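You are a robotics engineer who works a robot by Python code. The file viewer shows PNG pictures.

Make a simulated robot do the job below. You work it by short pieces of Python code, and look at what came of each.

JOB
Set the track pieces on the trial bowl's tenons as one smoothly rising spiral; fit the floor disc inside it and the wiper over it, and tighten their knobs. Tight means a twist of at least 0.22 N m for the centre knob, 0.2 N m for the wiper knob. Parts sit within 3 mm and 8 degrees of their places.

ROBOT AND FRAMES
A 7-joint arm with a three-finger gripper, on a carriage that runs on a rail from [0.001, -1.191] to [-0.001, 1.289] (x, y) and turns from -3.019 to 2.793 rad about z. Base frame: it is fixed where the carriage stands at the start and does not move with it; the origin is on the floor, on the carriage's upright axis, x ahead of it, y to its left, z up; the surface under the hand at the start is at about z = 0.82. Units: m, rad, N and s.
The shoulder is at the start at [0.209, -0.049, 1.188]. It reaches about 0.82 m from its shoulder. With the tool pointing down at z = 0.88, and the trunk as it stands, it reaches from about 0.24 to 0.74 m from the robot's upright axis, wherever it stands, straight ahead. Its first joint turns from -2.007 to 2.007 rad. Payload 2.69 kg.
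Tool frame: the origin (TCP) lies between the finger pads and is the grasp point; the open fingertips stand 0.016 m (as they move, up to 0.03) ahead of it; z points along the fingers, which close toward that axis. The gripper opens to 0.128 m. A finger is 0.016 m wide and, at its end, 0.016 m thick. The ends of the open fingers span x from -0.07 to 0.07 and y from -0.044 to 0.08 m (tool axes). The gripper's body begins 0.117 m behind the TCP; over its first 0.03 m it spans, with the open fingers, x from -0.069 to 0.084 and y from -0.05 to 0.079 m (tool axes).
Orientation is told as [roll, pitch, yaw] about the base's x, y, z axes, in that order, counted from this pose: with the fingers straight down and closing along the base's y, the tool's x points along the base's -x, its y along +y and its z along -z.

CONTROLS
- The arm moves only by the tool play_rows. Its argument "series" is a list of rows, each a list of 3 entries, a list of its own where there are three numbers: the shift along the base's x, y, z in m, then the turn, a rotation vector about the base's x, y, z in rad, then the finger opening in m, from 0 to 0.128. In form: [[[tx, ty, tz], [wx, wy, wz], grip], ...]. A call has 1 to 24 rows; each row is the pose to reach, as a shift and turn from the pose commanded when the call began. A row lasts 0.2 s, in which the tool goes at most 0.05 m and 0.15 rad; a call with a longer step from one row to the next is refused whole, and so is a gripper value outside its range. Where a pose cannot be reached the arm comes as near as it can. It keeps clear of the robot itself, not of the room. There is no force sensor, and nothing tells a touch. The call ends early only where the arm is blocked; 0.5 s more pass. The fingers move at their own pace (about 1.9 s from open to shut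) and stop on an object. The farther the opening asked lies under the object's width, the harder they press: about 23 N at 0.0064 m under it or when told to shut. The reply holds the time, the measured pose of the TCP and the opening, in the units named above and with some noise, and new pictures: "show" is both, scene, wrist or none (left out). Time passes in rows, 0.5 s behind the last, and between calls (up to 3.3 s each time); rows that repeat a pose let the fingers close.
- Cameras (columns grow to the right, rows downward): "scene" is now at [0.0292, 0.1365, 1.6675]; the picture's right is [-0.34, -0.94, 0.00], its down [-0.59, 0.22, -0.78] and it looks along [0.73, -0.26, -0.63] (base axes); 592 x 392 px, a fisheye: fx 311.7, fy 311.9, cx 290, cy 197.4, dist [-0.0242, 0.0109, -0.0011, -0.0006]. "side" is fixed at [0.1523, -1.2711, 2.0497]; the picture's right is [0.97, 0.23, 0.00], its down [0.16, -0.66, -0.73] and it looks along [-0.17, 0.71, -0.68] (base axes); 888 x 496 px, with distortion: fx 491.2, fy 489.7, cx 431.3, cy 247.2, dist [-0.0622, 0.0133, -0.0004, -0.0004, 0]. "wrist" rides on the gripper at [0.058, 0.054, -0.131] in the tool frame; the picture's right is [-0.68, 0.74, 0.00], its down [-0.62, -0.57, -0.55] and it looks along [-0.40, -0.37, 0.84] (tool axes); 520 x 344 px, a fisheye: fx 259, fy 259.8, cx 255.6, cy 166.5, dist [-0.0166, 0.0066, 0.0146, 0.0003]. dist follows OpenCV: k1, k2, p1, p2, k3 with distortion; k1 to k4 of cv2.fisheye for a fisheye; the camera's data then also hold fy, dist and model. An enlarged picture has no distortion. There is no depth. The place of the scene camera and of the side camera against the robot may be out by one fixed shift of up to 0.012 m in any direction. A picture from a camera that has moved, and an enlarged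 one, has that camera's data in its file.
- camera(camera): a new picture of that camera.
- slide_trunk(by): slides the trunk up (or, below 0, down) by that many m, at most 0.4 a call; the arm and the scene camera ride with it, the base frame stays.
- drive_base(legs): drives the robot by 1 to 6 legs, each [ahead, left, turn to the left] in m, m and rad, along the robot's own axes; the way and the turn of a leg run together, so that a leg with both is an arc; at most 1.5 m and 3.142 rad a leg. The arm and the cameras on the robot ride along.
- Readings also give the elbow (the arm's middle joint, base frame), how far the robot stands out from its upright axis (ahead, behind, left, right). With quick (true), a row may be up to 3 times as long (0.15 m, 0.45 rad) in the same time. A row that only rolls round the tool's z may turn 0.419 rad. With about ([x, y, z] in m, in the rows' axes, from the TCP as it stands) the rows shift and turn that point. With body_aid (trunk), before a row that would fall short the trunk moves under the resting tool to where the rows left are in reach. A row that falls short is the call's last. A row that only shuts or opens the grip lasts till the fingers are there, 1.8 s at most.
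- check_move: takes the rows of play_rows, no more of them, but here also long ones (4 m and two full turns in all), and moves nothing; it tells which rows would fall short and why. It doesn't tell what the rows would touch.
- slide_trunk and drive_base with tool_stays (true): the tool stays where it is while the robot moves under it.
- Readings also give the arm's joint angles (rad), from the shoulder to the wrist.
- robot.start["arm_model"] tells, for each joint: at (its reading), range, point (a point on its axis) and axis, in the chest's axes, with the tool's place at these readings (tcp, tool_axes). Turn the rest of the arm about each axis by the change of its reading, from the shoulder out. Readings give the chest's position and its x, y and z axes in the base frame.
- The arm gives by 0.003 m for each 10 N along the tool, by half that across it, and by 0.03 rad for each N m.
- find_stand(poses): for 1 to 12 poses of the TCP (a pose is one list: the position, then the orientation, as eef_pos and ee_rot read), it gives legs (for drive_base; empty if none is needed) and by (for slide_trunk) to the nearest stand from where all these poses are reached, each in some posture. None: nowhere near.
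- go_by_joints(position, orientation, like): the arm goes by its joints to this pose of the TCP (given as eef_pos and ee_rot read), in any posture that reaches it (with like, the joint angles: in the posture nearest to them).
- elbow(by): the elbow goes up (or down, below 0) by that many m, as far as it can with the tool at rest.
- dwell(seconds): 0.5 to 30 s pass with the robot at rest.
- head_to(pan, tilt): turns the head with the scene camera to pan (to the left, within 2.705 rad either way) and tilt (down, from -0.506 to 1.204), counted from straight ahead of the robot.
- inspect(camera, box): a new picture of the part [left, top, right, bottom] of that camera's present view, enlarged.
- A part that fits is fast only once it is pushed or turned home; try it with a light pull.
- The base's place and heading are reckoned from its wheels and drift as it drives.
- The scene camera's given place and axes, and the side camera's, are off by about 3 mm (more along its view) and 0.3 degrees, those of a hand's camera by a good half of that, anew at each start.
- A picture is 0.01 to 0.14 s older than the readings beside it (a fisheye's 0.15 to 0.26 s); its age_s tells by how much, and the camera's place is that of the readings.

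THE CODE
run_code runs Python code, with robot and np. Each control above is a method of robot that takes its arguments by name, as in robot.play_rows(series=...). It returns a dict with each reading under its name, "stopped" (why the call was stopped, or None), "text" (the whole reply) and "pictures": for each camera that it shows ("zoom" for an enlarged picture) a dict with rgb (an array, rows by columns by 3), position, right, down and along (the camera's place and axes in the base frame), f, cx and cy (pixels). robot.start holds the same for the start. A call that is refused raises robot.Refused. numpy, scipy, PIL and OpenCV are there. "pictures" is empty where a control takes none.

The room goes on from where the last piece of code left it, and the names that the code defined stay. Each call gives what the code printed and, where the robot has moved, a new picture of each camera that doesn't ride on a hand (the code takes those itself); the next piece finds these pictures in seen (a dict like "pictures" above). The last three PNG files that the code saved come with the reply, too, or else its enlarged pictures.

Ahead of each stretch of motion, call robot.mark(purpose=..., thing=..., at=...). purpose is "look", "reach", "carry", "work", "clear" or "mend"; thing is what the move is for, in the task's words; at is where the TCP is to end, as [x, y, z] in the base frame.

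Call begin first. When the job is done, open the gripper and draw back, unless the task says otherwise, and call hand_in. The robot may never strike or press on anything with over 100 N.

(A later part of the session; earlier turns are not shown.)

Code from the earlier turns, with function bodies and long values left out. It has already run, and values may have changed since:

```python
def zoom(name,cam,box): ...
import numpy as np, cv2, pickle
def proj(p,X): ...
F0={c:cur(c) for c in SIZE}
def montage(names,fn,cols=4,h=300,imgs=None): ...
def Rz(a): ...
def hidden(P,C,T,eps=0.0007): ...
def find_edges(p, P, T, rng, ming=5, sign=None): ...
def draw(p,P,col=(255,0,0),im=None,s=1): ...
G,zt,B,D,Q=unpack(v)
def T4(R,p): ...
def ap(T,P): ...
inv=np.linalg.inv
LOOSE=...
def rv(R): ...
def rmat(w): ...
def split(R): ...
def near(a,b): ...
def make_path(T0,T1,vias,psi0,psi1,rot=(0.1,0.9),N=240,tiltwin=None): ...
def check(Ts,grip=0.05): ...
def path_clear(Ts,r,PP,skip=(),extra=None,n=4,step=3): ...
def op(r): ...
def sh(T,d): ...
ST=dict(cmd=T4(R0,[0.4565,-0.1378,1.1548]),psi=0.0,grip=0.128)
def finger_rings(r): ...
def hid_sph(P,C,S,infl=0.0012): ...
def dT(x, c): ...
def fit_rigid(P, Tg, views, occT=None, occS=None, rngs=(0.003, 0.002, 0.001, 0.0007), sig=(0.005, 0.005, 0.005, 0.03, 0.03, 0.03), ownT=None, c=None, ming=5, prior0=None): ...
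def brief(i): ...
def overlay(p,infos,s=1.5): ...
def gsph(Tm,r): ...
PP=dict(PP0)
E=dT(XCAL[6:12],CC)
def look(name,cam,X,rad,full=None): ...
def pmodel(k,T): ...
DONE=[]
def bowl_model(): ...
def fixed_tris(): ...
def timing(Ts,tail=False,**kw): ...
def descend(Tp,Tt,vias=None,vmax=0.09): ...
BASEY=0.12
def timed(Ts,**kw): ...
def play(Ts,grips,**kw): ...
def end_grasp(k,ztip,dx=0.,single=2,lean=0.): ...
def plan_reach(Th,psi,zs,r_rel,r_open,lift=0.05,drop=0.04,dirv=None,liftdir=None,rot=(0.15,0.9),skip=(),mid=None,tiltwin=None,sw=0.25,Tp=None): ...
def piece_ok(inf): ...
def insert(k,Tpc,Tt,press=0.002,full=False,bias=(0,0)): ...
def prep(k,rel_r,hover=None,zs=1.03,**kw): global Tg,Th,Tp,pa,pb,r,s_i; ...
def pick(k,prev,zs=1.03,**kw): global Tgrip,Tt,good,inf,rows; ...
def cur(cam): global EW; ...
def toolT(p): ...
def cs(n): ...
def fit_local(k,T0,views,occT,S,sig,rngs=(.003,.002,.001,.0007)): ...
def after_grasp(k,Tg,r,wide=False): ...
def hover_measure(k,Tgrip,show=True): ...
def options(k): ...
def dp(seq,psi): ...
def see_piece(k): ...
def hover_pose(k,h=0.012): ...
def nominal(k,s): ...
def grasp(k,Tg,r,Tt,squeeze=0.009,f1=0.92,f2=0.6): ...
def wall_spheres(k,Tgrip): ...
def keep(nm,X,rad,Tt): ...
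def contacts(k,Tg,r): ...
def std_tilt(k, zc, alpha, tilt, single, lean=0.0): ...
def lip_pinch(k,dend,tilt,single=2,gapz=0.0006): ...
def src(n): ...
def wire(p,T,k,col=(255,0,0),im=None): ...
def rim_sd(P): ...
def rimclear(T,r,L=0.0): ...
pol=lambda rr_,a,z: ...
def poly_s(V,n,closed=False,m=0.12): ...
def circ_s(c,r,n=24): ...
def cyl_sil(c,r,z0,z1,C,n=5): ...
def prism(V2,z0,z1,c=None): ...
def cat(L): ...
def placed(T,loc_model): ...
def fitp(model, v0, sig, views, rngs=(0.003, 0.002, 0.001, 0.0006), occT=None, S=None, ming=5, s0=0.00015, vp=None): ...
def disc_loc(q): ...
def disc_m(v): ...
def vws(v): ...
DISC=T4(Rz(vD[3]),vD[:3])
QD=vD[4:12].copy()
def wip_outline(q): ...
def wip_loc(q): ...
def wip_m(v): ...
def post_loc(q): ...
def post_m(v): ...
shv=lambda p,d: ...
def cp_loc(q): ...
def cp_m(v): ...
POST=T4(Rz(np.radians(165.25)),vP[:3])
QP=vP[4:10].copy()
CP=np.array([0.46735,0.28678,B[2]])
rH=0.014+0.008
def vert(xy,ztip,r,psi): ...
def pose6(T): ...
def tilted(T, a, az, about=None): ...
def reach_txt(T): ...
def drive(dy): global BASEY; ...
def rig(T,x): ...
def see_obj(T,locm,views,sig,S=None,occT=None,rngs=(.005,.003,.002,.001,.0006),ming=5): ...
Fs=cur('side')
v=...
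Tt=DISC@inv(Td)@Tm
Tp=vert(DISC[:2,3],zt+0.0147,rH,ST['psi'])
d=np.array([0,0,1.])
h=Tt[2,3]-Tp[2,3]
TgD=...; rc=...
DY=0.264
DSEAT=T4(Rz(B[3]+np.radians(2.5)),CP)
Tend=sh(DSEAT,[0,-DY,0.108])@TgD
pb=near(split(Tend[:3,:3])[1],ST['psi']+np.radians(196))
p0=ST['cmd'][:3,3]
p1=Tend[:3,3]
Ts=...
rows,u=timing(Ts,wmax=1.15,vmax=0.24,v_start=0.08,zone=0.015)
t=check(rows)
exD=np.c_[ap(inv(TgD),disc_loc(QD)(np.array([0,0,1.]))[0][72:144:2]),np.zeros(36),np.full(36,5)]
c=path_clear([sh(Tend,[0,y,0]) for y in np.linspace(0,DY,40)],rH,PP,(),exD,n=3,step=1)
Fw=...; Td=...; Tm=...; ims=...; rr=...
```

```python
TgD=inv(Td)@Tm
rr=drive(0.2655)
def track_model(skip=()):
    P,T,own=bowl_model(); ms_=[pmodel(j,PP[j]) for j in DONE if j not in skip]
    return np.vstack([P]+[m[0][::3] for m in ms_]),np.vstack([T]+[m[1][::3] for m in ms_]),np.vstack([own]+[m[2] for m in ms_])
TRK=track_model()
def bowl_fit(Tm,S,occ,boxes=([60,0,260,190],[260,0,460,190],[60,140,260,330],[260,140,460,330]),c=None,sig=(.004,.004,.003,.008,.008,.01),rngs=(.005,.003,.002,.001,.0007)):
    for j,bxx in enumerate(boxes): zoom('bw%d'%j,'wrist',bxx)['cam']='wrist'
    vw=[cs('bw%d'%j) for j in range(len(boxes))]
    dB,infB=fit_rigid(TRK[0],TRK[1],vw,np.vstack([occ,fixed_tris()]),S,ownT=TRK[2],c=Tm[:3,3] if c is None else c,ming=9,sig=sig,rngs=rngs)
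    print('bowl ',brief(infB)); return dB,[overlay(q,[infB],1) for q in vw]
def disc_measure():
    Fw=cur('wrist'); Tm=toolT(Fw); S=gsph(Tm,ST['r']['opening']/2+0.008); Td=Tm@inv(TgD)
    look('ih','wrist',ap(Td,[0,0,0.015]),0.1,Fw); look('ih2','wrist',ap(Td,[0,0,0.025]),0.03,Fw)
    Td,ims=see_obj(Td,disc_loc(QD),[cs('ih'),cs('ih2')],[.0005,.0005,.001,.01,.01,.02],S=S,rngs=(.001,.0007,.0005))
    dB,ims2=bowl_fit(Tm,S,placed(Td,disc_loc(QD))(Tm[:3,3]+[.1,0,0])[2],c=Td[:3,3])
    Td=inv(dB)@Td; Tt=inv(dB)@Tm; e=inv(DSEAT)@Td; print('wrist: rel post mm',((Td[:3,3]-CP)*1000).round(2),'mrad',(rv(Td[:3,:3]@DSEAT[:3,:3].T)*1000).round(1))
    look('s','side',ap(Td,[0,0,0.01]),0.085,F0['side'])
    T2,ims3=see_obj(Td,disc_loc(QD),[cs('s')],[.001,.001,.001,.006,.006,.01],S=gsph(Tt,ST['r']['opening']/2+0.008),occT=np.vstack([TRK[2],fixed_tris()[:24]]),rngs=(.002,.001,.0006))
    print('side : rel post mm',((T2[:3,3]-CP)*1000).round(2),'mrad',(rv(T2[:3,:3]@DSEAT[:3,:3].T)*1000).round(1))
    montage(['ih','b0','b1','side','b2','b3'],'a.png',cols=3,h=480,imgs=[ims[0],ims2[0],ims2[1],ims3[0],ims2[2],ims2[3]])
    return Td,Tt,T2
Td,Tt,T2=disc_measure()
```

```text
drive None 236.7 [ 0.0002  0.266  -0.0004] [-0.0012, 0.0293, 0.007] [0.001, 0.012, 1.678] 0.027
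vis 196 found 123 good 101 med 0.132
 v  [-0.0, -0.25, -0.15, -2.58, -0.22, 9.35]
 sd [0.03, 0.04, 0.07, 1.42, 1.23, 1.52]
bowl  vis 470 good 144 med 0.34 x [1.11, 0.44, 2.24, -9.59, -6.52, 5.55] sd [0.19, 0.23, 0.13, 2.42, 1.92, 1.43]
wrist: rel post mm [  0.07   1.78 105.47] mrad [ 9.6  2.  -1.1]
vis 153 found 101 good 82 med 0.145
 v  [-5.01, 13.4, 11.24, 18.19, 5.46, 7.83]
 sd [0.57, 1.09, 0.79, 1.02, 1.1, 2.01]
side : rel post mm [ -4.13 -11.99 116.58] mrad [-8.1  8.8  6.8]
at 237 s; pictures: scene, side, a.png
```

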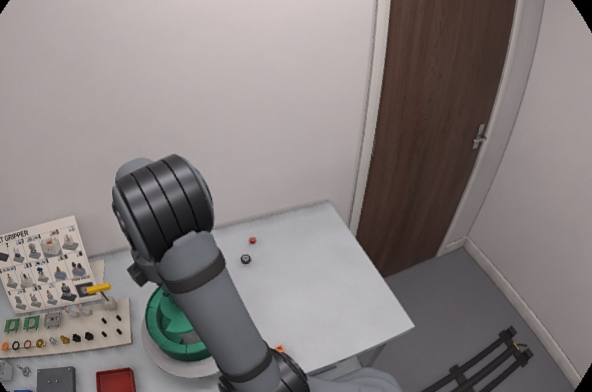

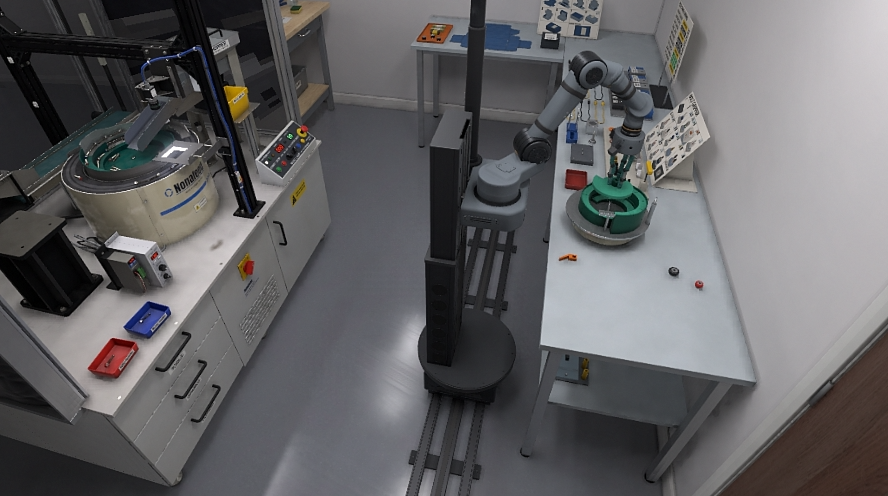

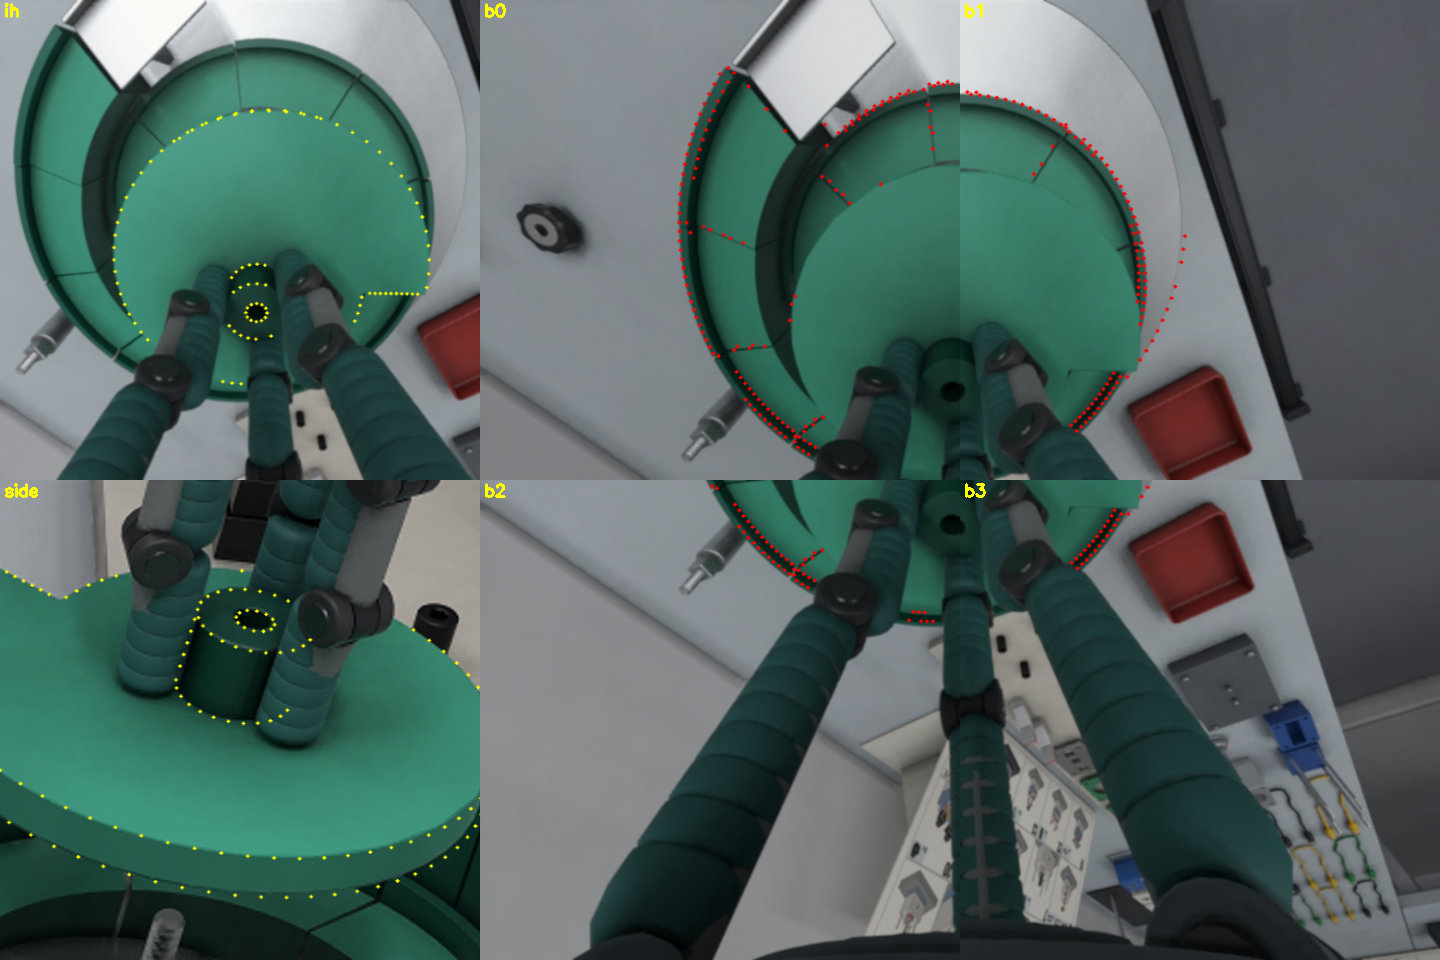

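```python
def fitp(model,v0,sig,views,rngs=(.003,.002,.001,.0006),occT=None,S=None,ming=5,s0=0.00015,vp=None,quiet=False,neff=1.0):
    global FI
    v=np.array(v0,float); sig=np.array(sig,float); vp=v.copy() if vp is None else np.array(vp,float); fr=np.nonzero(sig>0)[0]
    vf=views if callable(views) else (lambda v:views); VIS={}
    for it_,rng in enumerate(rngs):
        M=[]; nv=0; mo=model(v)
        for i,p in enumerate(vf(v)):
            P,Tg,tr=mo(p['position'])
            if it_ in (0,len(rngs)-2):
                uv=proj(p,P); H_,W2=p['rgb'].shape[:2]; vis=(uv[:,0]>3)&(uv[:,0]<W2-3)&(uv[:,1]>3)&(uv[:,1]<H_-3)&((P-p['position'])@p['along']>0); J=np.nonzero(vis)[0]
                if len(J):
                    ok=~hidden(P[J],p['position'],tr if occT is None else np.vstack([tr,occT]),0.0005); Si=S[i] if isinstance(S,list) else S
                    if Si is not None: ok&=~hid_sph(P[J],p['position'],Si)
                    vis[J]=ok
                VIS[i]=vis
            vis=VIS[i]; J=np.nonzero(vis)[0]; nv+=len(J)
            if len(J): m,nn,ppm,ok=find_edges(p,P[J],Tg[J],rng,ming=ming); M.append((J[ok],m[ok],nn[ok],ppm[ok],vis))
            else: M.append((J,None,None,None,vis))
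        def fun(x):
            w=v.copy(); w[fr]=x; mo=model(w); return np.concatenate([((proj(p,mo(p['position'])[0][I])-m)*nn).sum(1)/ppm/s0 if len(I) else np.zeros(0) for p,(I,m,nn,ppm,_) in zip(vf(w),M)])
        x=v[fr].copy(); c=1.5*max(1,rng/0.0007); st=np.maximum(sig[fr]*0.01,1e-6); r_=fun(x); Jm=np.stack([(fun(x+np.eye(len(x))[j]*st[j])-r_)/st[j] for j in range(len(x))],1); d=np.zeros(len(x)); Pm=np.diag(1/sig[fr]**2)
        for k_ in range(10):
            w=neff/(1+((r_+Jm@d)/c)**2)/max(1,rng/0.0007)**2; H=(Jm*w[:,None]).T@Jm+Pm; d=-np.linalg.solve(H,(Jm*w[:,None]).T@r_+Pm@(x-vp[fr]))
        v[fr]=x+d; r_=r_+Jm@d
    sd=np.zeros(len(v)); sd[fr]=np.sqrt(np.diag(np.linalg.inv(H))); FI=dict(n=nv,found=len(r_),good=int((np.abs(r_)<2).sum()),v=v,sd=sd)
    if not quiet: print('vis',nv,'found',len(r_),'good',FI['good'],'med %.3f'%(np.median(np.abs(r_))*s0*1000),' v',(v*1000).round(2).tolist(),' sd',(sd*1000).round(2).tolist())
    ims=[]
    for p,mm in zip(vf(v),M):
        im=p['rgb'].copy(); P=model(v)(p['position'])[0]
        if mm[4].any():
          for q in proj(p,P[mm[4]]): cv2.circle(im,tuple(np.round(q*8).astype(int)),10,(255,255,0),-1,cv2.LINE_AA,3)
        ims.append(im)
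    return v,ims
def see_obj(T,locm,views,sig,S=None,occT=None,rngs=(.005,.003,.002,.001,.0006),ming=5,neff=0.3,s0=0.00015,quiet=False,v0=None):
    v,ims=fitp(lambda v:placed(dT(v,T[:3,3])@T,locm),np.zeros(6) if v0 is None else v0,sig,views,rngs=rngs,S=S,occT=occT,ming=ming,neff=neff,s0=s0,quiet=quiet,vp=np.zeros(6))
    return dT(v,T[:3,3])@T,ims
PM=placed(POST,post_loc(QP))
def bowl_all(C):
    P,T,tr=PM(C); return np.vstack([TRK[0],P[::2]]),np.vstack([TRK[1],T[::2]]),np.vstack([TRK[2],tr,fixed_tris()[:24]])
def bowl_fit(Tm,S,occ,boxes=([90,0,290,190],[240,0,440,190],[90,120,290,310],[240,120,440,310]),c=None,sig=(.004,.004,.003,.01,.01,.01),rngs=(.006,.004,.003,.002,.001,.0007,.0007),starts=([0,0,0,0,0,0],)):
    for j,bxx in enumerate(boxes): zoom('bw%d'%j,'wrist',bxx)['cam']='wrist'
    vw=[cs('bw%d'%j) for j in range(len(boxes))]; c=Tm[:3,3] if c is None else c; out=[]
    for s in starts:
        v,ims=fitp(lambda v:placed(dT(v,c),bowl_all),s,sig,vw,rngs=rngs,S=S,occT=occ,ming=7,neff=0.3,s0=0.0002,vp=np.zeros(6)); out.append((FI['good'],v,ims))
    _,v,ims=max(out,key=lambda o:o[0]); return dT(v,c),ims
def disc_measure(starts=([0,0,0,0,0,0],)):
    Fw=cur('wrist'); Tm=toolT(Fw); S=gsph(Tm,ST['r']['opening']/2+0.008); Td=Tm@inv(TgD); print('age',Fw.get('age_s'))
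    look('ih','wrist',ap(Td,[0,0,0.015]),0.1,Fw); look('ih2','wrist',ap(Td,[0,0,0.025]),0.03,Fw)
    Td,ims=see_obj(Td,disc_loc(QD),[cs('ih'),cs('ih2')],[.0002,.0002,.0005,.003,.003,.005],S=S,rngs=(.001,.0007,.0005))
    dB,ims2=bowl_fit(Tm,S,placed(Td,disc_loc(QD))(Tm[:3,3]+[.1,0,0])[2],c=Td[:3,3],starts=starts)
    Td=inv(dB)@Td; Tt=inv(dB)@Tm; print('wrist: rel post mm',((Td[:3,3]-CP)*1000).round(2),'mrad',(rv(Td[:3,:3]@DSEAT[:3,:3].T)*1000).round(1))
    look('s','side',ap(Td,[0,0,0.01]),0.11,F0['side'])
    T2,ims3=see_obj(Td,disc_loc(QD),[cs('s')],[.002,.002,.0005,.006,.006,.01],S=gsph(Tt,ST['r']['opening']/2+0.008),occT=np.vstack([TRK[2],fixed_tris()[:24]]),rngs=(.003,.002,.001,.0006),neff=0.1)
    print('side : rel post mm',((T2[:3,3]-CP)*1000).round(2),'mrad',(rv(T2[:3,:3]@DSEAT[:3,:3].T)*1000).round(1))
    montage(['ih','b0','b1','side','b2','b3'],'a.png',cols=3,h=480,imgs=[ims[0],ims2[0],ims2[1],ims3[0],ims2[2],ims2[3]])
    return Td,Tt,T2
Td,Tt,T2=disc_measure(starts=([0,0,0,0,0,0],[.004,0,0,0,0,0],[0,.003,0,0,0,0],[0,-.003,0,0,0,0]))
```

```text
age 0.171
vis 127 found 119 good 99 med 0.127  v [0.12, 0.14, -0.13, 0.33, -0.93, 4.16]  sd [0.06, 0.06, 0.12, 1.95, 1.8, 2.14]
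vis 622 found 426 good 297 med 0.266  v [-0.63, -0.79, -0.35, 18.1, -31.64, 12.5]  sd [0.14, 0.13, 0.07, 1.28, 1.26, 0.81]
vis 606 found 411 good 243 med 0.341  v [1.47, 0.0, 0.96, 0.85, -7.5, 12.06]  sd [0.16, 0.15, 0.09, 1.73, 1.65, 0.92]
vis 630 found 458 good 325 med 0.214  v [-1.07, 0.28, -0.87, 15.0, -39.82, 5.61]  sd [0.17, 0.12, 0.06, 1.15, 1.33, 0.8]
vis 606 found 409 good 239 med 0.335  v [1.65, 0.02, 1.04, -0.02, -5.78, 12.3]  sd [0.16, 0.15, 0.09, 1.74, 1.67, 0.92]
wrist: rel post mm [  2.27   1.85 108.56] mrad [-16.8  35.8  -6.2]
vis 135 found 43 good 28 med 0.227  v [-2.73, -0.43, -0.04, 4.56, -0.96, 1.11]  sd [0.26, 0.74, 0.46, 2.92, 4.2, 9.81]
side : rel post mm [ -0.46   1.43 108.52] mrad [-12.3  34.9  -5. ]
at 237 s; pictures: a.png
```

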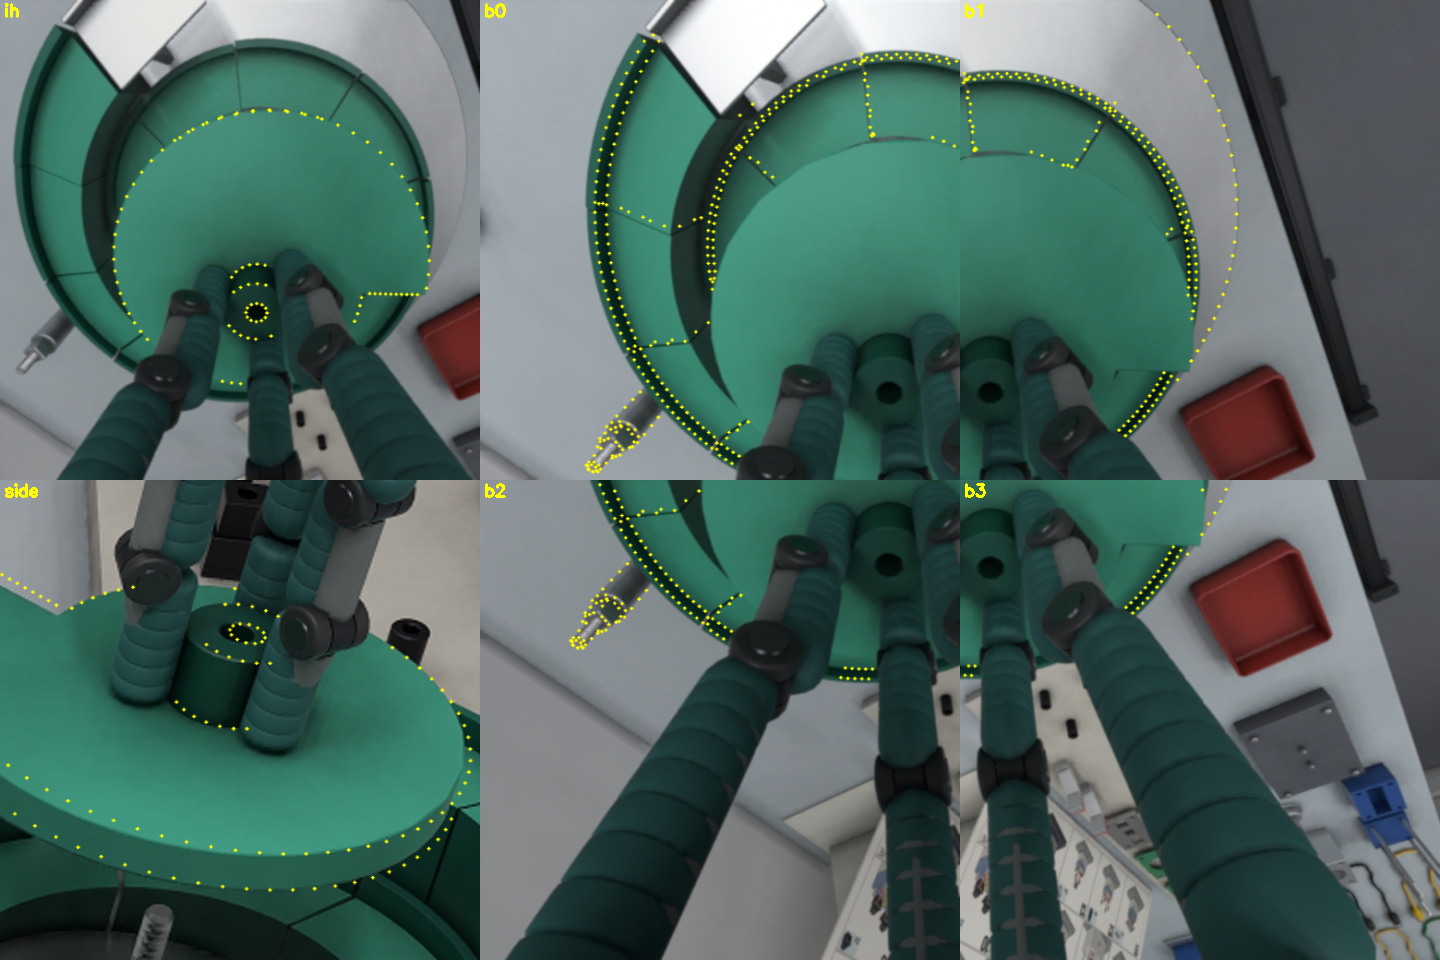

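```python
def coarse(model,views,S=None,occT=None,rng=(.009,.009,.004),step=0.001,blur=1.5,top=3):
    g=[np.arange(-a,a+1e-9,step) if a else np.array([0.]) for a in rng]; Dl=np.array(np.meshgrid(*g,indexing='ij')).reshape(3,-1).T; sc=np.zeros(len(Dl))
    for p in views:
        P,Tg,tr=model(p['position']); uv=proj(p,P); H_,W2=p['rgb'].shape[:2]; J=np.nonzero((uv[:,0]>3)&(uv[:,0]<W2-3)&(uv[:,1]>3)&(uv[:,1]<H_-3))[0]
        ok=~hidden(P[J],p['position'],tr if occT is None else np.vstack([tr,occT]),0.0005)
        if S is not None: ok&=~hid_sph(P[J],p['position'],S)
        J=J[ok]
        if not len(J): continue
        im=cv2.GaussianBlur(p['rgb'].astype(np.float32),(0,0),blur); gx=cv2.Sobel(im,cv2.CV_32F,1,0)/8; gy=cv2.Sobel(im,cv2.CV_32F,0,1)/8
        t=proj(p,P[J]+Tg[J]*1e-3)-uv[J]; t/=np.linalg.norm(t,axis=1)[:,None]+1e-9; Ja=np.stack([(proj(p,P[J]+np.eye(3)[a]*1e-3)-uv[J])/1e-3 for a in range(3)],2)
        U=np.round(uv[J][None]+np.einsum('nij,dj->dni',Ja,Dl)).astype(int); x=np.clip(U[...,0],0,W2-1); y=np.clip(U[...,1],0,H_-1)
        sc+=np.sqrt(np.linalg.norm(gx[y,x]*(-t[:,1])[None,:,None]+gy[y,x]*t[:,0][None,:,None],axis=2)).sum(1)
    I=np.argsort(-sc)[:top]; print('coarse',[((Dl[i]*1000).round(1).tolist(),round(float(sc[i]))) for i in I]); return np.r_[Dl[I[0]],0,0,0]
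Fw=cur('wrist'); Tm=toolT(Fw); S=gsph(Tm,rc); Td=Tm@inv(TgD); occ=placed(Td,disc_loc(QD))(Tm[:3,3]+[.1,0,0])[2]
print('cmd disc rel post',((Td[:3,3]-CP)*1000).round(2),(rv(Td[:3,:3]@DSEAT[:3,:3].T)*1000).round(1))
s=coarse(bowl_all,[cs('bw%d'%j) for j in range(4)],S,occ,rng=(.012,.012,.004))
dB,ims2=bowl_fit(Tm,S,occ,c=Td[:3,3],starts=[s],rngs=(.002,.0015,.001,.0007,.0007))
Tw=inv(dB)@Td; print('wrist: rel post mm',((Tw[:3,3]-CP)*1000).round(2),'mrad',(rv(Tw[:3,:3]@DSEAT[:3,:3].T)*1000).round(1))
s=coarse(placed(Td,disc_loc(QD)),[cs('s')],S,None,rng=(.012,.012,0))
T2,ims3=see_obj(Td,disc_loc(QD),[cs('s')],[.005,.005,.0005,.01,.01,.015],S=gsph(sh(Tm,s[:3]),rc),rngs=(.002,.001,.0006,.0006),neff=0.2,v0=s)
print('side : rel post mm',((T2[:3,3]-CP)*1000).round(2),'mrad',(rv(T2[:3,:3]@DSEAT[:3,:3].T)*1000).round(1))
montage(['b0','b1','side','b2','b3'],'a.png',cols=3,h=480,imgs=[ims2[0],ims2[1],ims3[0],ims2[2],ims2[3]])
```

```text
cmd disc rel post [  1.05   1.99 107.86] [-2.1 -3.1 -4.8]
coarse [([2.0, 0.0, 2.0], 1816), ([4.0, 3.0, -1.0], 1809), ([4.0, 2.0, -2.0], 1797)]
vis 605 found 412 good 277 med 0.276  v [0.45, -0.68, 0.1, 13.18, -19.7, 13.57]  sd [0.15, 0.14, 0.08, 1.54, 1.47, 0.88]
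wrist: rel post mm [  0.6    2.68 107.76] mrad [-15.4  16.6 -18.4]
coarse [([-3.0, 0.0, 0.0], 493), ([-3.0, -1.0, 0.0], 429), ([-3.0, 1.0, 0.0], 411)]
vis 135 found 135 good 109 med 0.168  v [-3.08, -0.3, 0.09, -2.81, 4.36, 6.71]  sd [0.15, 0.7, 0.44, 1.61, 1.59, 3.66]
side : rel post mm [ -2.03   1.69 107.95] mrad [-5.   1.3  1.9]
at 237 s; pictures: a.png
```

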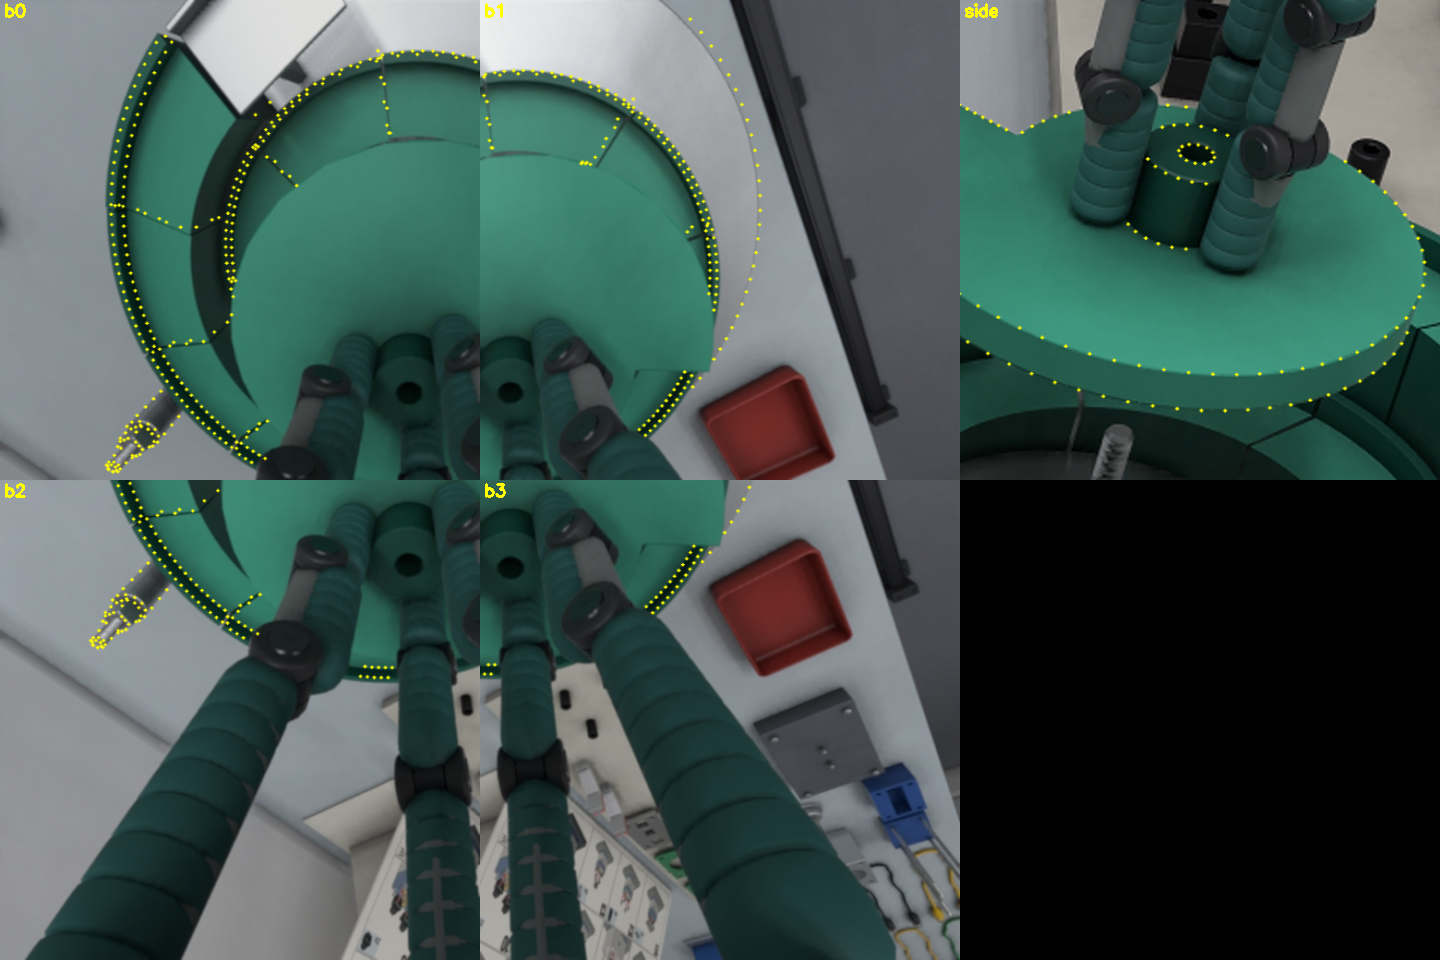

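```python
def track_model():
    P,T,own=bowl_model(); ms_=[pmodel(j,PP[j]) for j in DONE]; rs=np.random.RandomState(0); I=[rs.rand(len(m[0]))<0.3 for m in ms_]
    return np.vstack([P]+[m[0][i] for m,i in zip(ms_,I)]),np.vstack([T]+[m[1][i] for m,i in zip(ms_,I)]),np.vstack([own]+[m[2] for m in ms_])
TRK=track_model()
s=coarse(bowl_all,[cs('bw%d'%j) for j in range(4)],S,occ,rng=(.008,.008,.004))
dB,ims2=bowl_fit(Tm,S,occ,c=Td[:3,3],starts=[s,np.zeros(6)],rngs=(.002,.0015,.001,.0007,.0007))
Tw=inv(dB)@Td; print('wrist: rel post mm',((Tw[:3,3]-CP)*1000).round(2),'mrad',(rv(Tw[:3,:3]@DSEAT[:3,:3].T)*1000).round(1))
montage(['b0','b1','b2','b3'],'a.png',cols=2,h=520,imgs=ims2)
```

```text
coarse [([4.0, 3.0, -1.0], 2096), ([4.0, 2.0, -2.0], 2093), ([4.0, 2.0, -1.0], 2046)]
vis 625 found 577 good 472 med 0.158  v [3.59, 1.87, -1.59, 11.35, -9.82, -1.79]  sd [0.1, 0.09, 0.05, 1.0, 0.94, 0.61]
vis 645 found 416 good 250 med 0.348  v [0.32, 1.04, -0.77, 5.29, -20.77, 2.1]  sd [0.18, 0.14, 0.07, 1.37, 1.51, 0.85]
wrist: rel post mm [ -2.52   0.14 109.5 ] mrad [-13.5   6.7  -3. ]
at 237 s; pictures: a.png
```

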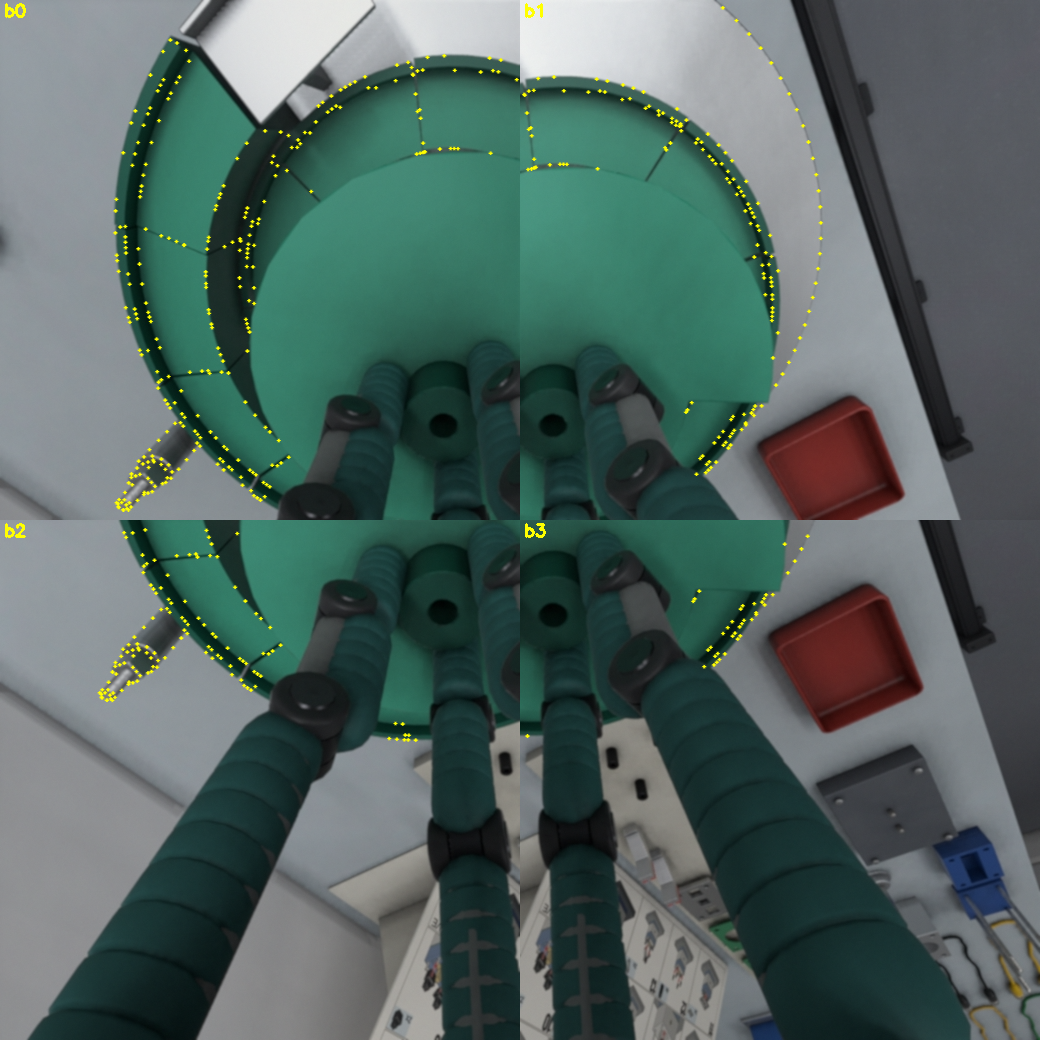

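```python
Tt=inv(dB)@Tm
Tt=dT(np.r_[0.00015,0.0002,-0.0002,0.003,-0.002,0.002],Tw[:3,3])@Tt
Tend=sh(DSEAT,[0,0,0.0545])@TgD; ST['cmd']=Tt; h=Tt[2,3]-Tend[2,3]
Ts,_=make_path(Tt,Tend,[Tend[:3,3]+[0,0,h*0.7],Tend[:3,3]+[0,0,h*0.35]],ST['psi'],ST['psi'],rot=(0,0.5),N=60)
rows,u=timing(Ts,tail=True,vmax=0.09,acc=0.3,v_end=0.03,zone=0.008); print(len(rows),check(rows))
robot.mark(purpose='carry',thing='floor disc',at=(DSEAT@TgD)[:3,3].tolist())
rr=play(rows,ST['grip'])
def disc_measure():
    Fw=cur('wrist'); Tm=toolT(Fw); S=gsph(Tm,ST['r']['opening']/2+0.008); Td=Tm@inv(TgD)
    look('ih','wrist',ap(Td,[0,0,0.015]),0.1,Fw); look('ih2','wrist',ap(Td,[0,0,0.025]),0.03,Fw)
    T1,ims=see_obj(Td,disc_loc(QD),[cs('ih'),cs('ih2')],[.0003,.0003,.001,.005,.005,.005],S=S,rngs=(.001,.0007,.0005),occT=TRK[2])
    occ=placed(Td,disc_loc(QD))(Tm[:3,3]+[.1,0,0])[2]
    for j,bxx in enumerate(([90,0,290,190],[240,0,440,190],[90,120,290,310],[240,120,440,310])): zoom('bw%d'%j,'wrist',bxx)['cam']='wrist'
    s=coarse(bowl_all,[cs('bw%d'%j) for j in range(4)],S,occ,rng=(.004,.004,.004))
    dB,ims2=bowl_fit(Tm,S,occ,c=Td[:3,3],starts=[s],rngs=(.002,.0015,.001,.0007,.0007))
    Td=inv(dB)@Td; Tt=inv(dB)@Tm; print('wrist: rel post mm',((Td[:3,3]-CP)*1000).round(2),'mrad',(rv(Td[:3,:3]@DSEAT[:3,:3].T)*1000).round(1))
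    look('s','side',ap(Td,[0,0,0.01]),0.11,F0['side'])
    T2,ims3=see_obj(Td,disc_loc(QD),[cs('s')],[.002,.002,.0003,.006,.006,.01],S=gsph(Tt,ST['r']['opening']/2+0.008),occT=np.vstack([TRK[2],fixed_tris()[:24]]),rngs=(.0015,.001,.0006,.0006),neff=0.2)
    print('side : rel post mm',((T2[:3,3]-CP)*1000).round(2),'mrad',(rv(T2[:3,:3]@DSEAT[:3,:3].T)*1000).round(1))
    montage(['ih','b0','b1','side','b2','b3'],'a.png',cols=3,h=480,imgs=[ims[0],ims2[0],ims2[1],ims3[0],ims2[2],ims2[3]])
    return Td,Tt,T2
Td,Tt,T2=disc_measure()
```

```text
6 every row is in reach
t 238.2 rows 6 err mm [1.41 0.64 0.35] mrad [-2.1 -3.8 -3.4] open 0.027 q [-0.977, 0.611, 0.497, 1.988, -0.201, 0.757, -1.501] chest 1.2043
vis 127 found 124 good 116 med 0.099  v [0.11, 0.11, 0.07, 1.77, -2.91, 4.22]  sd [0.05, 0.06, 0.11, 2.17, 1.93, 1.98]
coarse [([0.0, -1.0, 0.0], 2440), ([0.0, -1.0, -1.0], 2216), ([0.0, -2.0, -1.0], 2140)]
vis 751 found 680 good 593 med 0.113  v [-0.05, -1.22, -0.11, 2.86, -0.66, 1.63]  sd [0.05, 0.04, 0.04, 0.78, 0.74, 0.52]
wrist: rel post mm [ 0.05  1.22 54.6 ] mrad [-2.9  0.7 -1.6]
vis 127 found 126 good 114 med 0.081  v [-0.31, -0.8, -0.03, 7.61, -3.75, 5.13]  sd [0.11, 0.42, 0.28, 1.39, 1.52, 3.61]
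side : rel post mm [-0.26  0.43 54.58] mrad [ 4.8 -3.1  3.5]
at 238 s; pictures: scene, side, a.png
```

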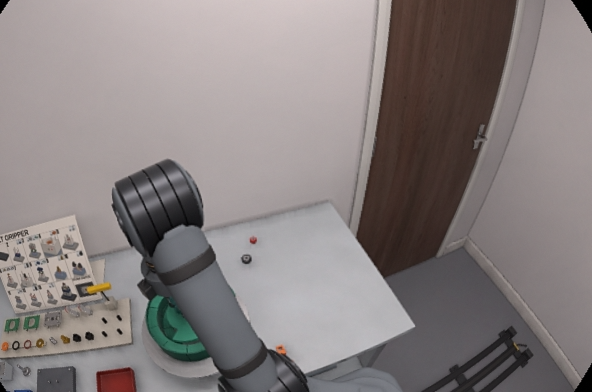

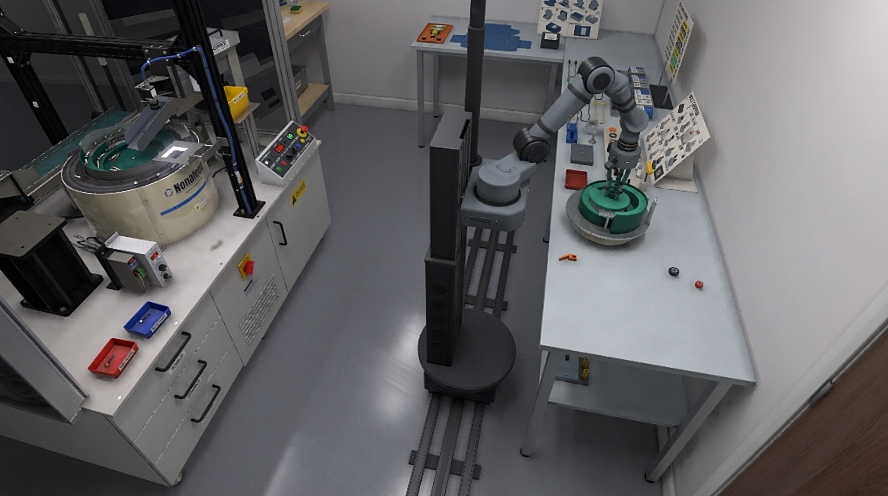

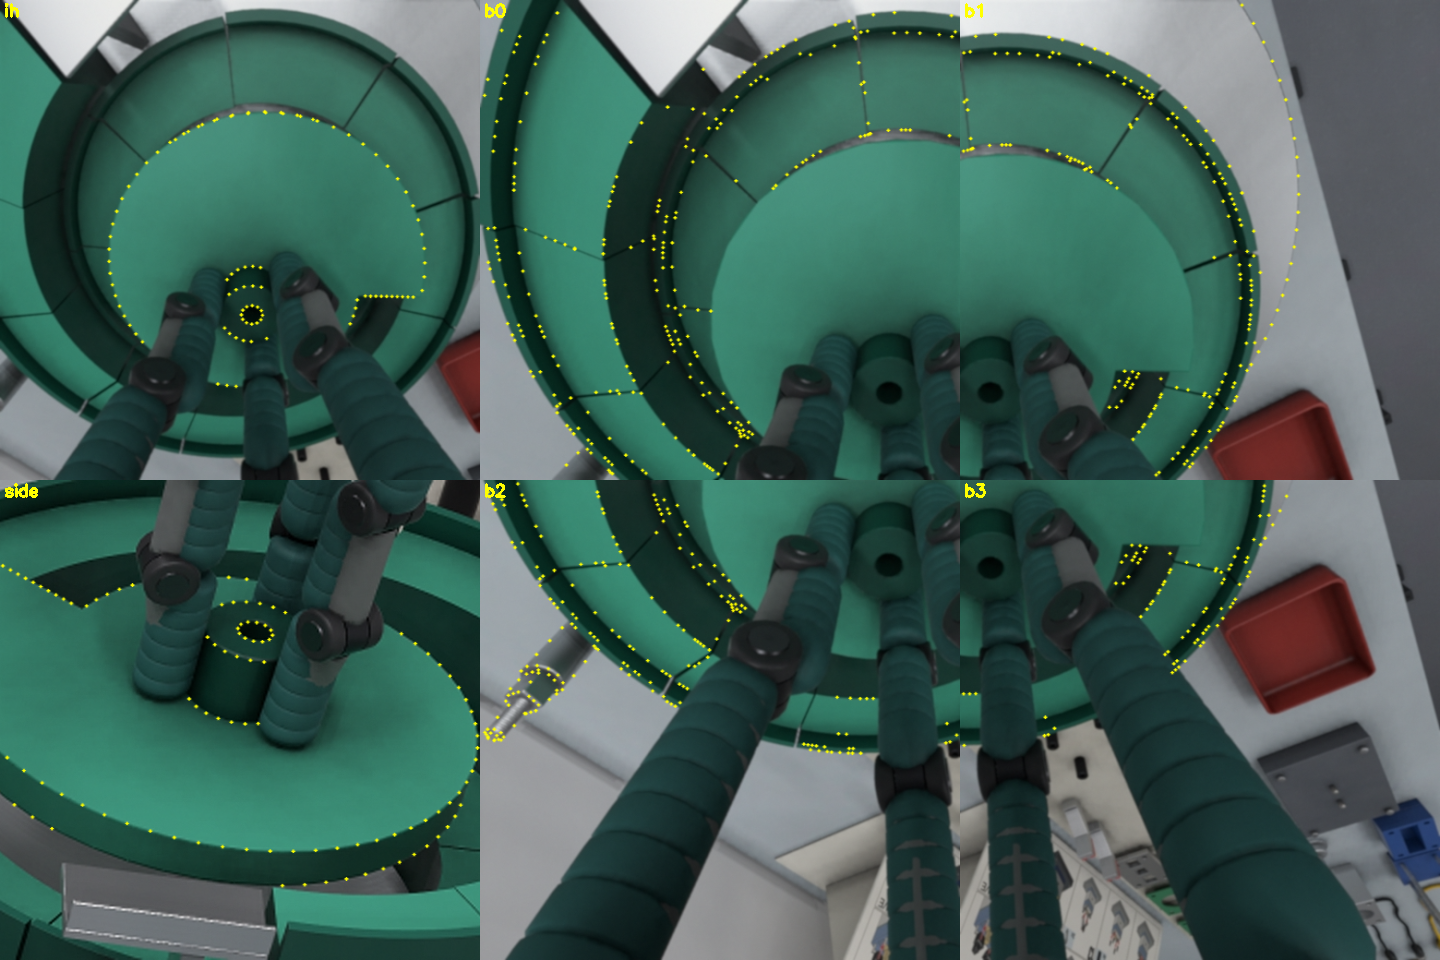

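```python
Td1=sh(Td,[-0.00005,-0.0002,0]); Tt1=sh(Tt,[-0.00005,-0.0002,0]); ST['cmd']=Tt1
dxy=np.r_[(CP-Td1[:3,3])[:2],0]; z0=Td1[2,3]-CP[2]
rows=[sh(Tt1,dxy*a+[0,0,z-z0]) for a,z in ((0.8,0.0535),(1,0.0515),(1,0.0485),(1,0.0445),(1,0.0415),(1,0.041))]
rr=play(rows,ST['grip']); print(rr['stopped'],rr['opening'])
Td,Tt,T2=disc_measure()
```

```text
t 239.8 rows 6 err mm [ 1.4  -2.37 -0.65] mrad [ 0.7 -3.5 -1.8] open 0.027 q [-0.981, 0.616, 0.534, 2.002, -0.185, 0.698, -1.489] chest 1.2043
None 0.027
vis 127 found 125 good 117 med 0.089  v [0.14, 0.16, -0.07, 2.34, -2.3, 3.82]  sd [0.05, 0.06, 0.11, 2.22, 1.98, 1.85]
coarse [([1.0, 0.0, 0.0], 2125), ([1.0, 0.0, 1.0], 2122), ([0.0, 0.0, 1.0], 2087)]
vis 704 found 622 good 551 med 0.114  v [0.63, 0.32, 0.69, -0.5, -0.64, -1.47]  sd [0.04, 0.04, 0.04, 0.8, 0.72, 0.54]
wrist: rel post mm [-0.63 -0.32 40.31] mrad [-2.4  1.3 -0.2]
vis 101 found 99 good 93 med 0.091  v [0.24, -1.01, -0.05, 5.35, -3.25, 1.23]  sd [0.11, 0.42, 0.28, 1.88, 1.73, 3.44]
side : rel post mm [-0.39 -1.32 40.26] mrad [ 3.  -2.   1.1]
at 240 s; pictures: scene, side, a.png
```

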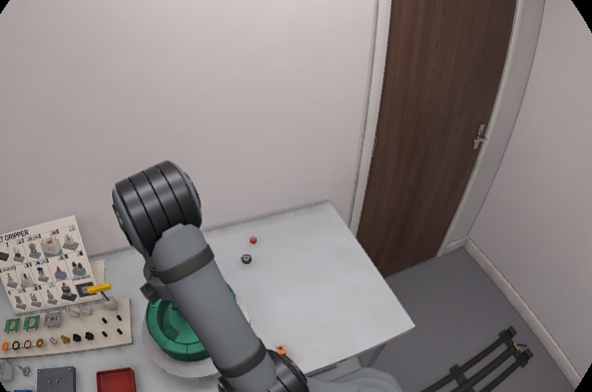

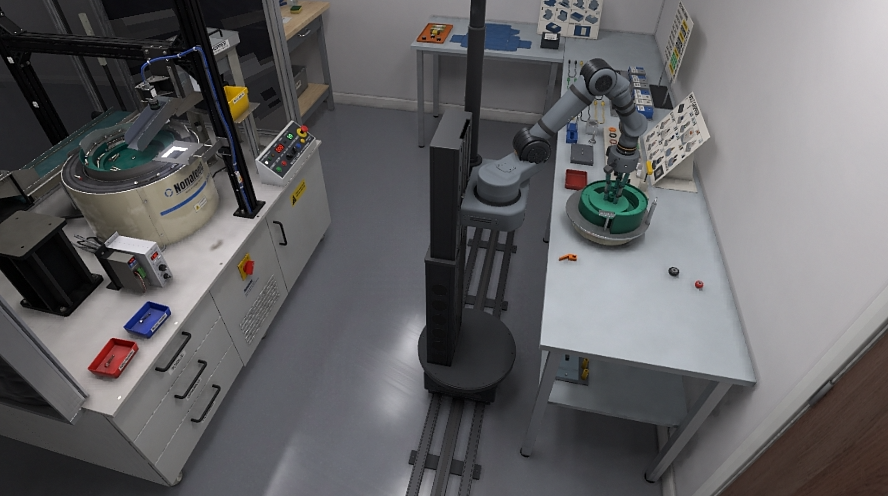

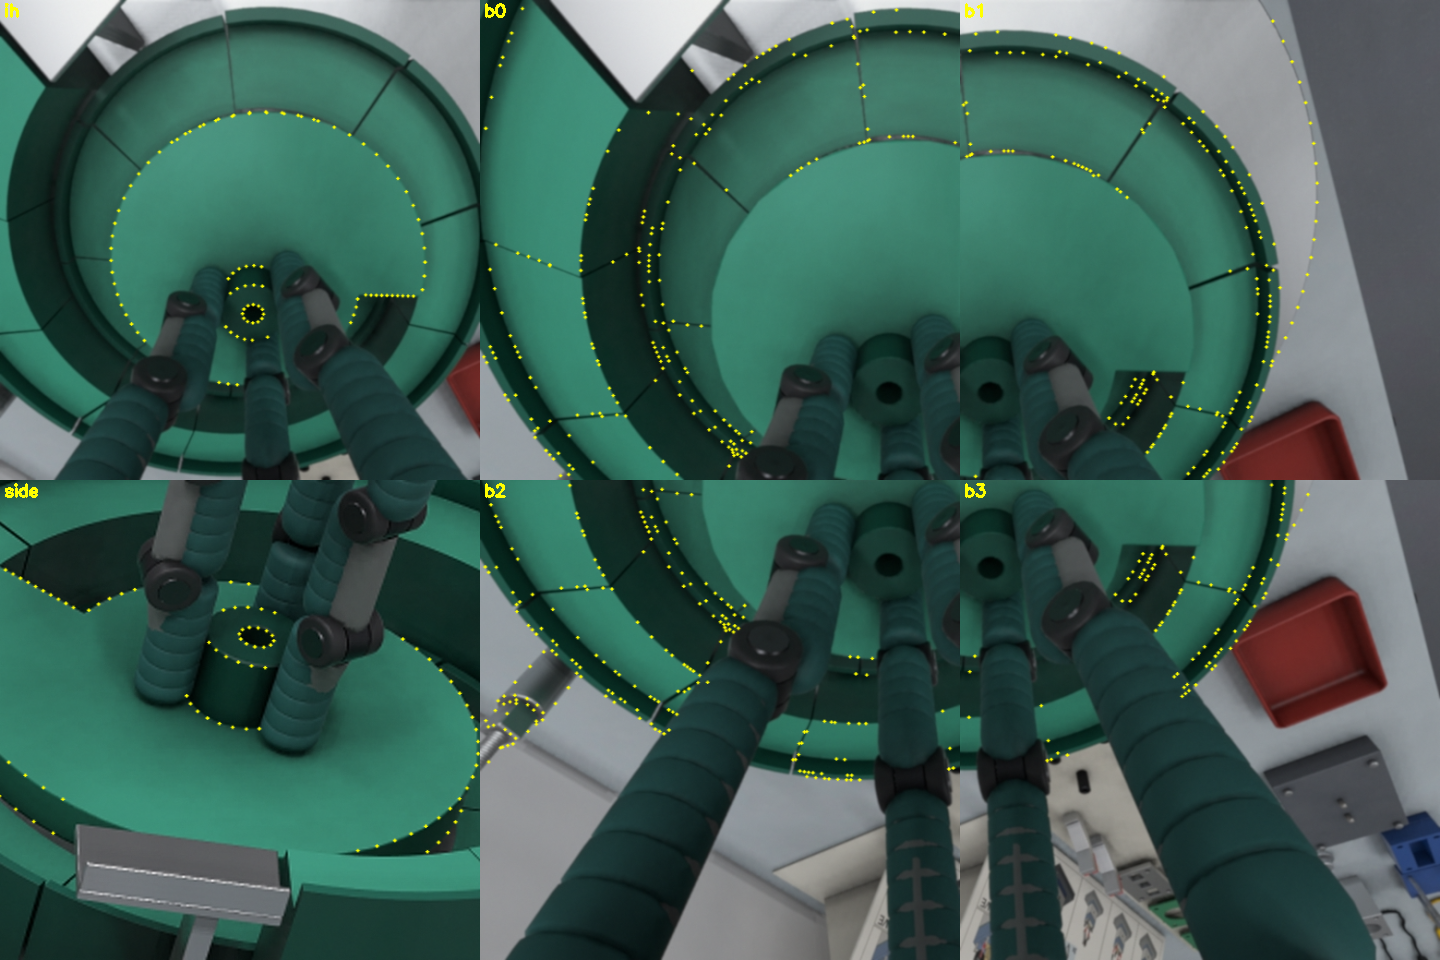

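```python
ST['cmd']=Tt; dxy=np.array([0.0005,0.0004,0]); z0=Td[2,3]-CP[2]
rows=[dT(np.r_[dxy*a+[0,0,z-z0],0,0,np.radians(w)],Td[:3,3])@Tt for a,z,w in ((0.6,0.036,0),(1,0.029,0),(1,0.021,0),(1,0.014,0),(1,0.008,-0.4),(1,0.003,-1.0),(1,-0.0008,-1.4),(1,-0.0015,-1.4))]
rr=play(rows,ST['grip']); print(rr['stopped'],rr['opening'])
Td,Tt,T2=disc_measure()
```

```text
t 241.6 rows 8 err mm [ 1.01 -1.61  1.15] mrad [ 3.4 -6.9  2.2] open 0.027 q [-0.991, 0.634, 0.646, 2.019, -0.141, 0.546, -1.435] chest 1.2038
None 0.027
vis 127 found 119 good 100 med 0.127  v [0.02, 0.11, -0.02, -5.92, -1.99, 3.43]  sd [0.06, 0.06, 0.11, 2.29, 2.08, 1.91]
coarse [([0.0, 1.0, -1.0], 1926), ([0.0, 0.0, -1.0], 1843), ([0.0, 1.0, -2.0], 1614)]
vis 619 found 541 good 517 med 0.109  v [-0.05, 0.57, -1.05, -2.37, 0.13, -2.81]  sd [0.03, 0.03, 0.04, 0.82, 0.67, 0.61]
wrist: rel post mm [-0.08 -0.49 -0.46] mrad [  0.    1.2 -21.8]
vis 51 found 49 good 39 med 0.043  v [-0.12, 0.16, -0.01, -3.46, 0.03, 1.77]  sd [0.15, 0.43, 0.29, 2.72, 2.94, 4.63]
side : rel post mm [-0.2  -0.33 -0.47] mrad [ -3.4   1.2 -20. ]
at 242 s; pictures: scene, side, a.png
```

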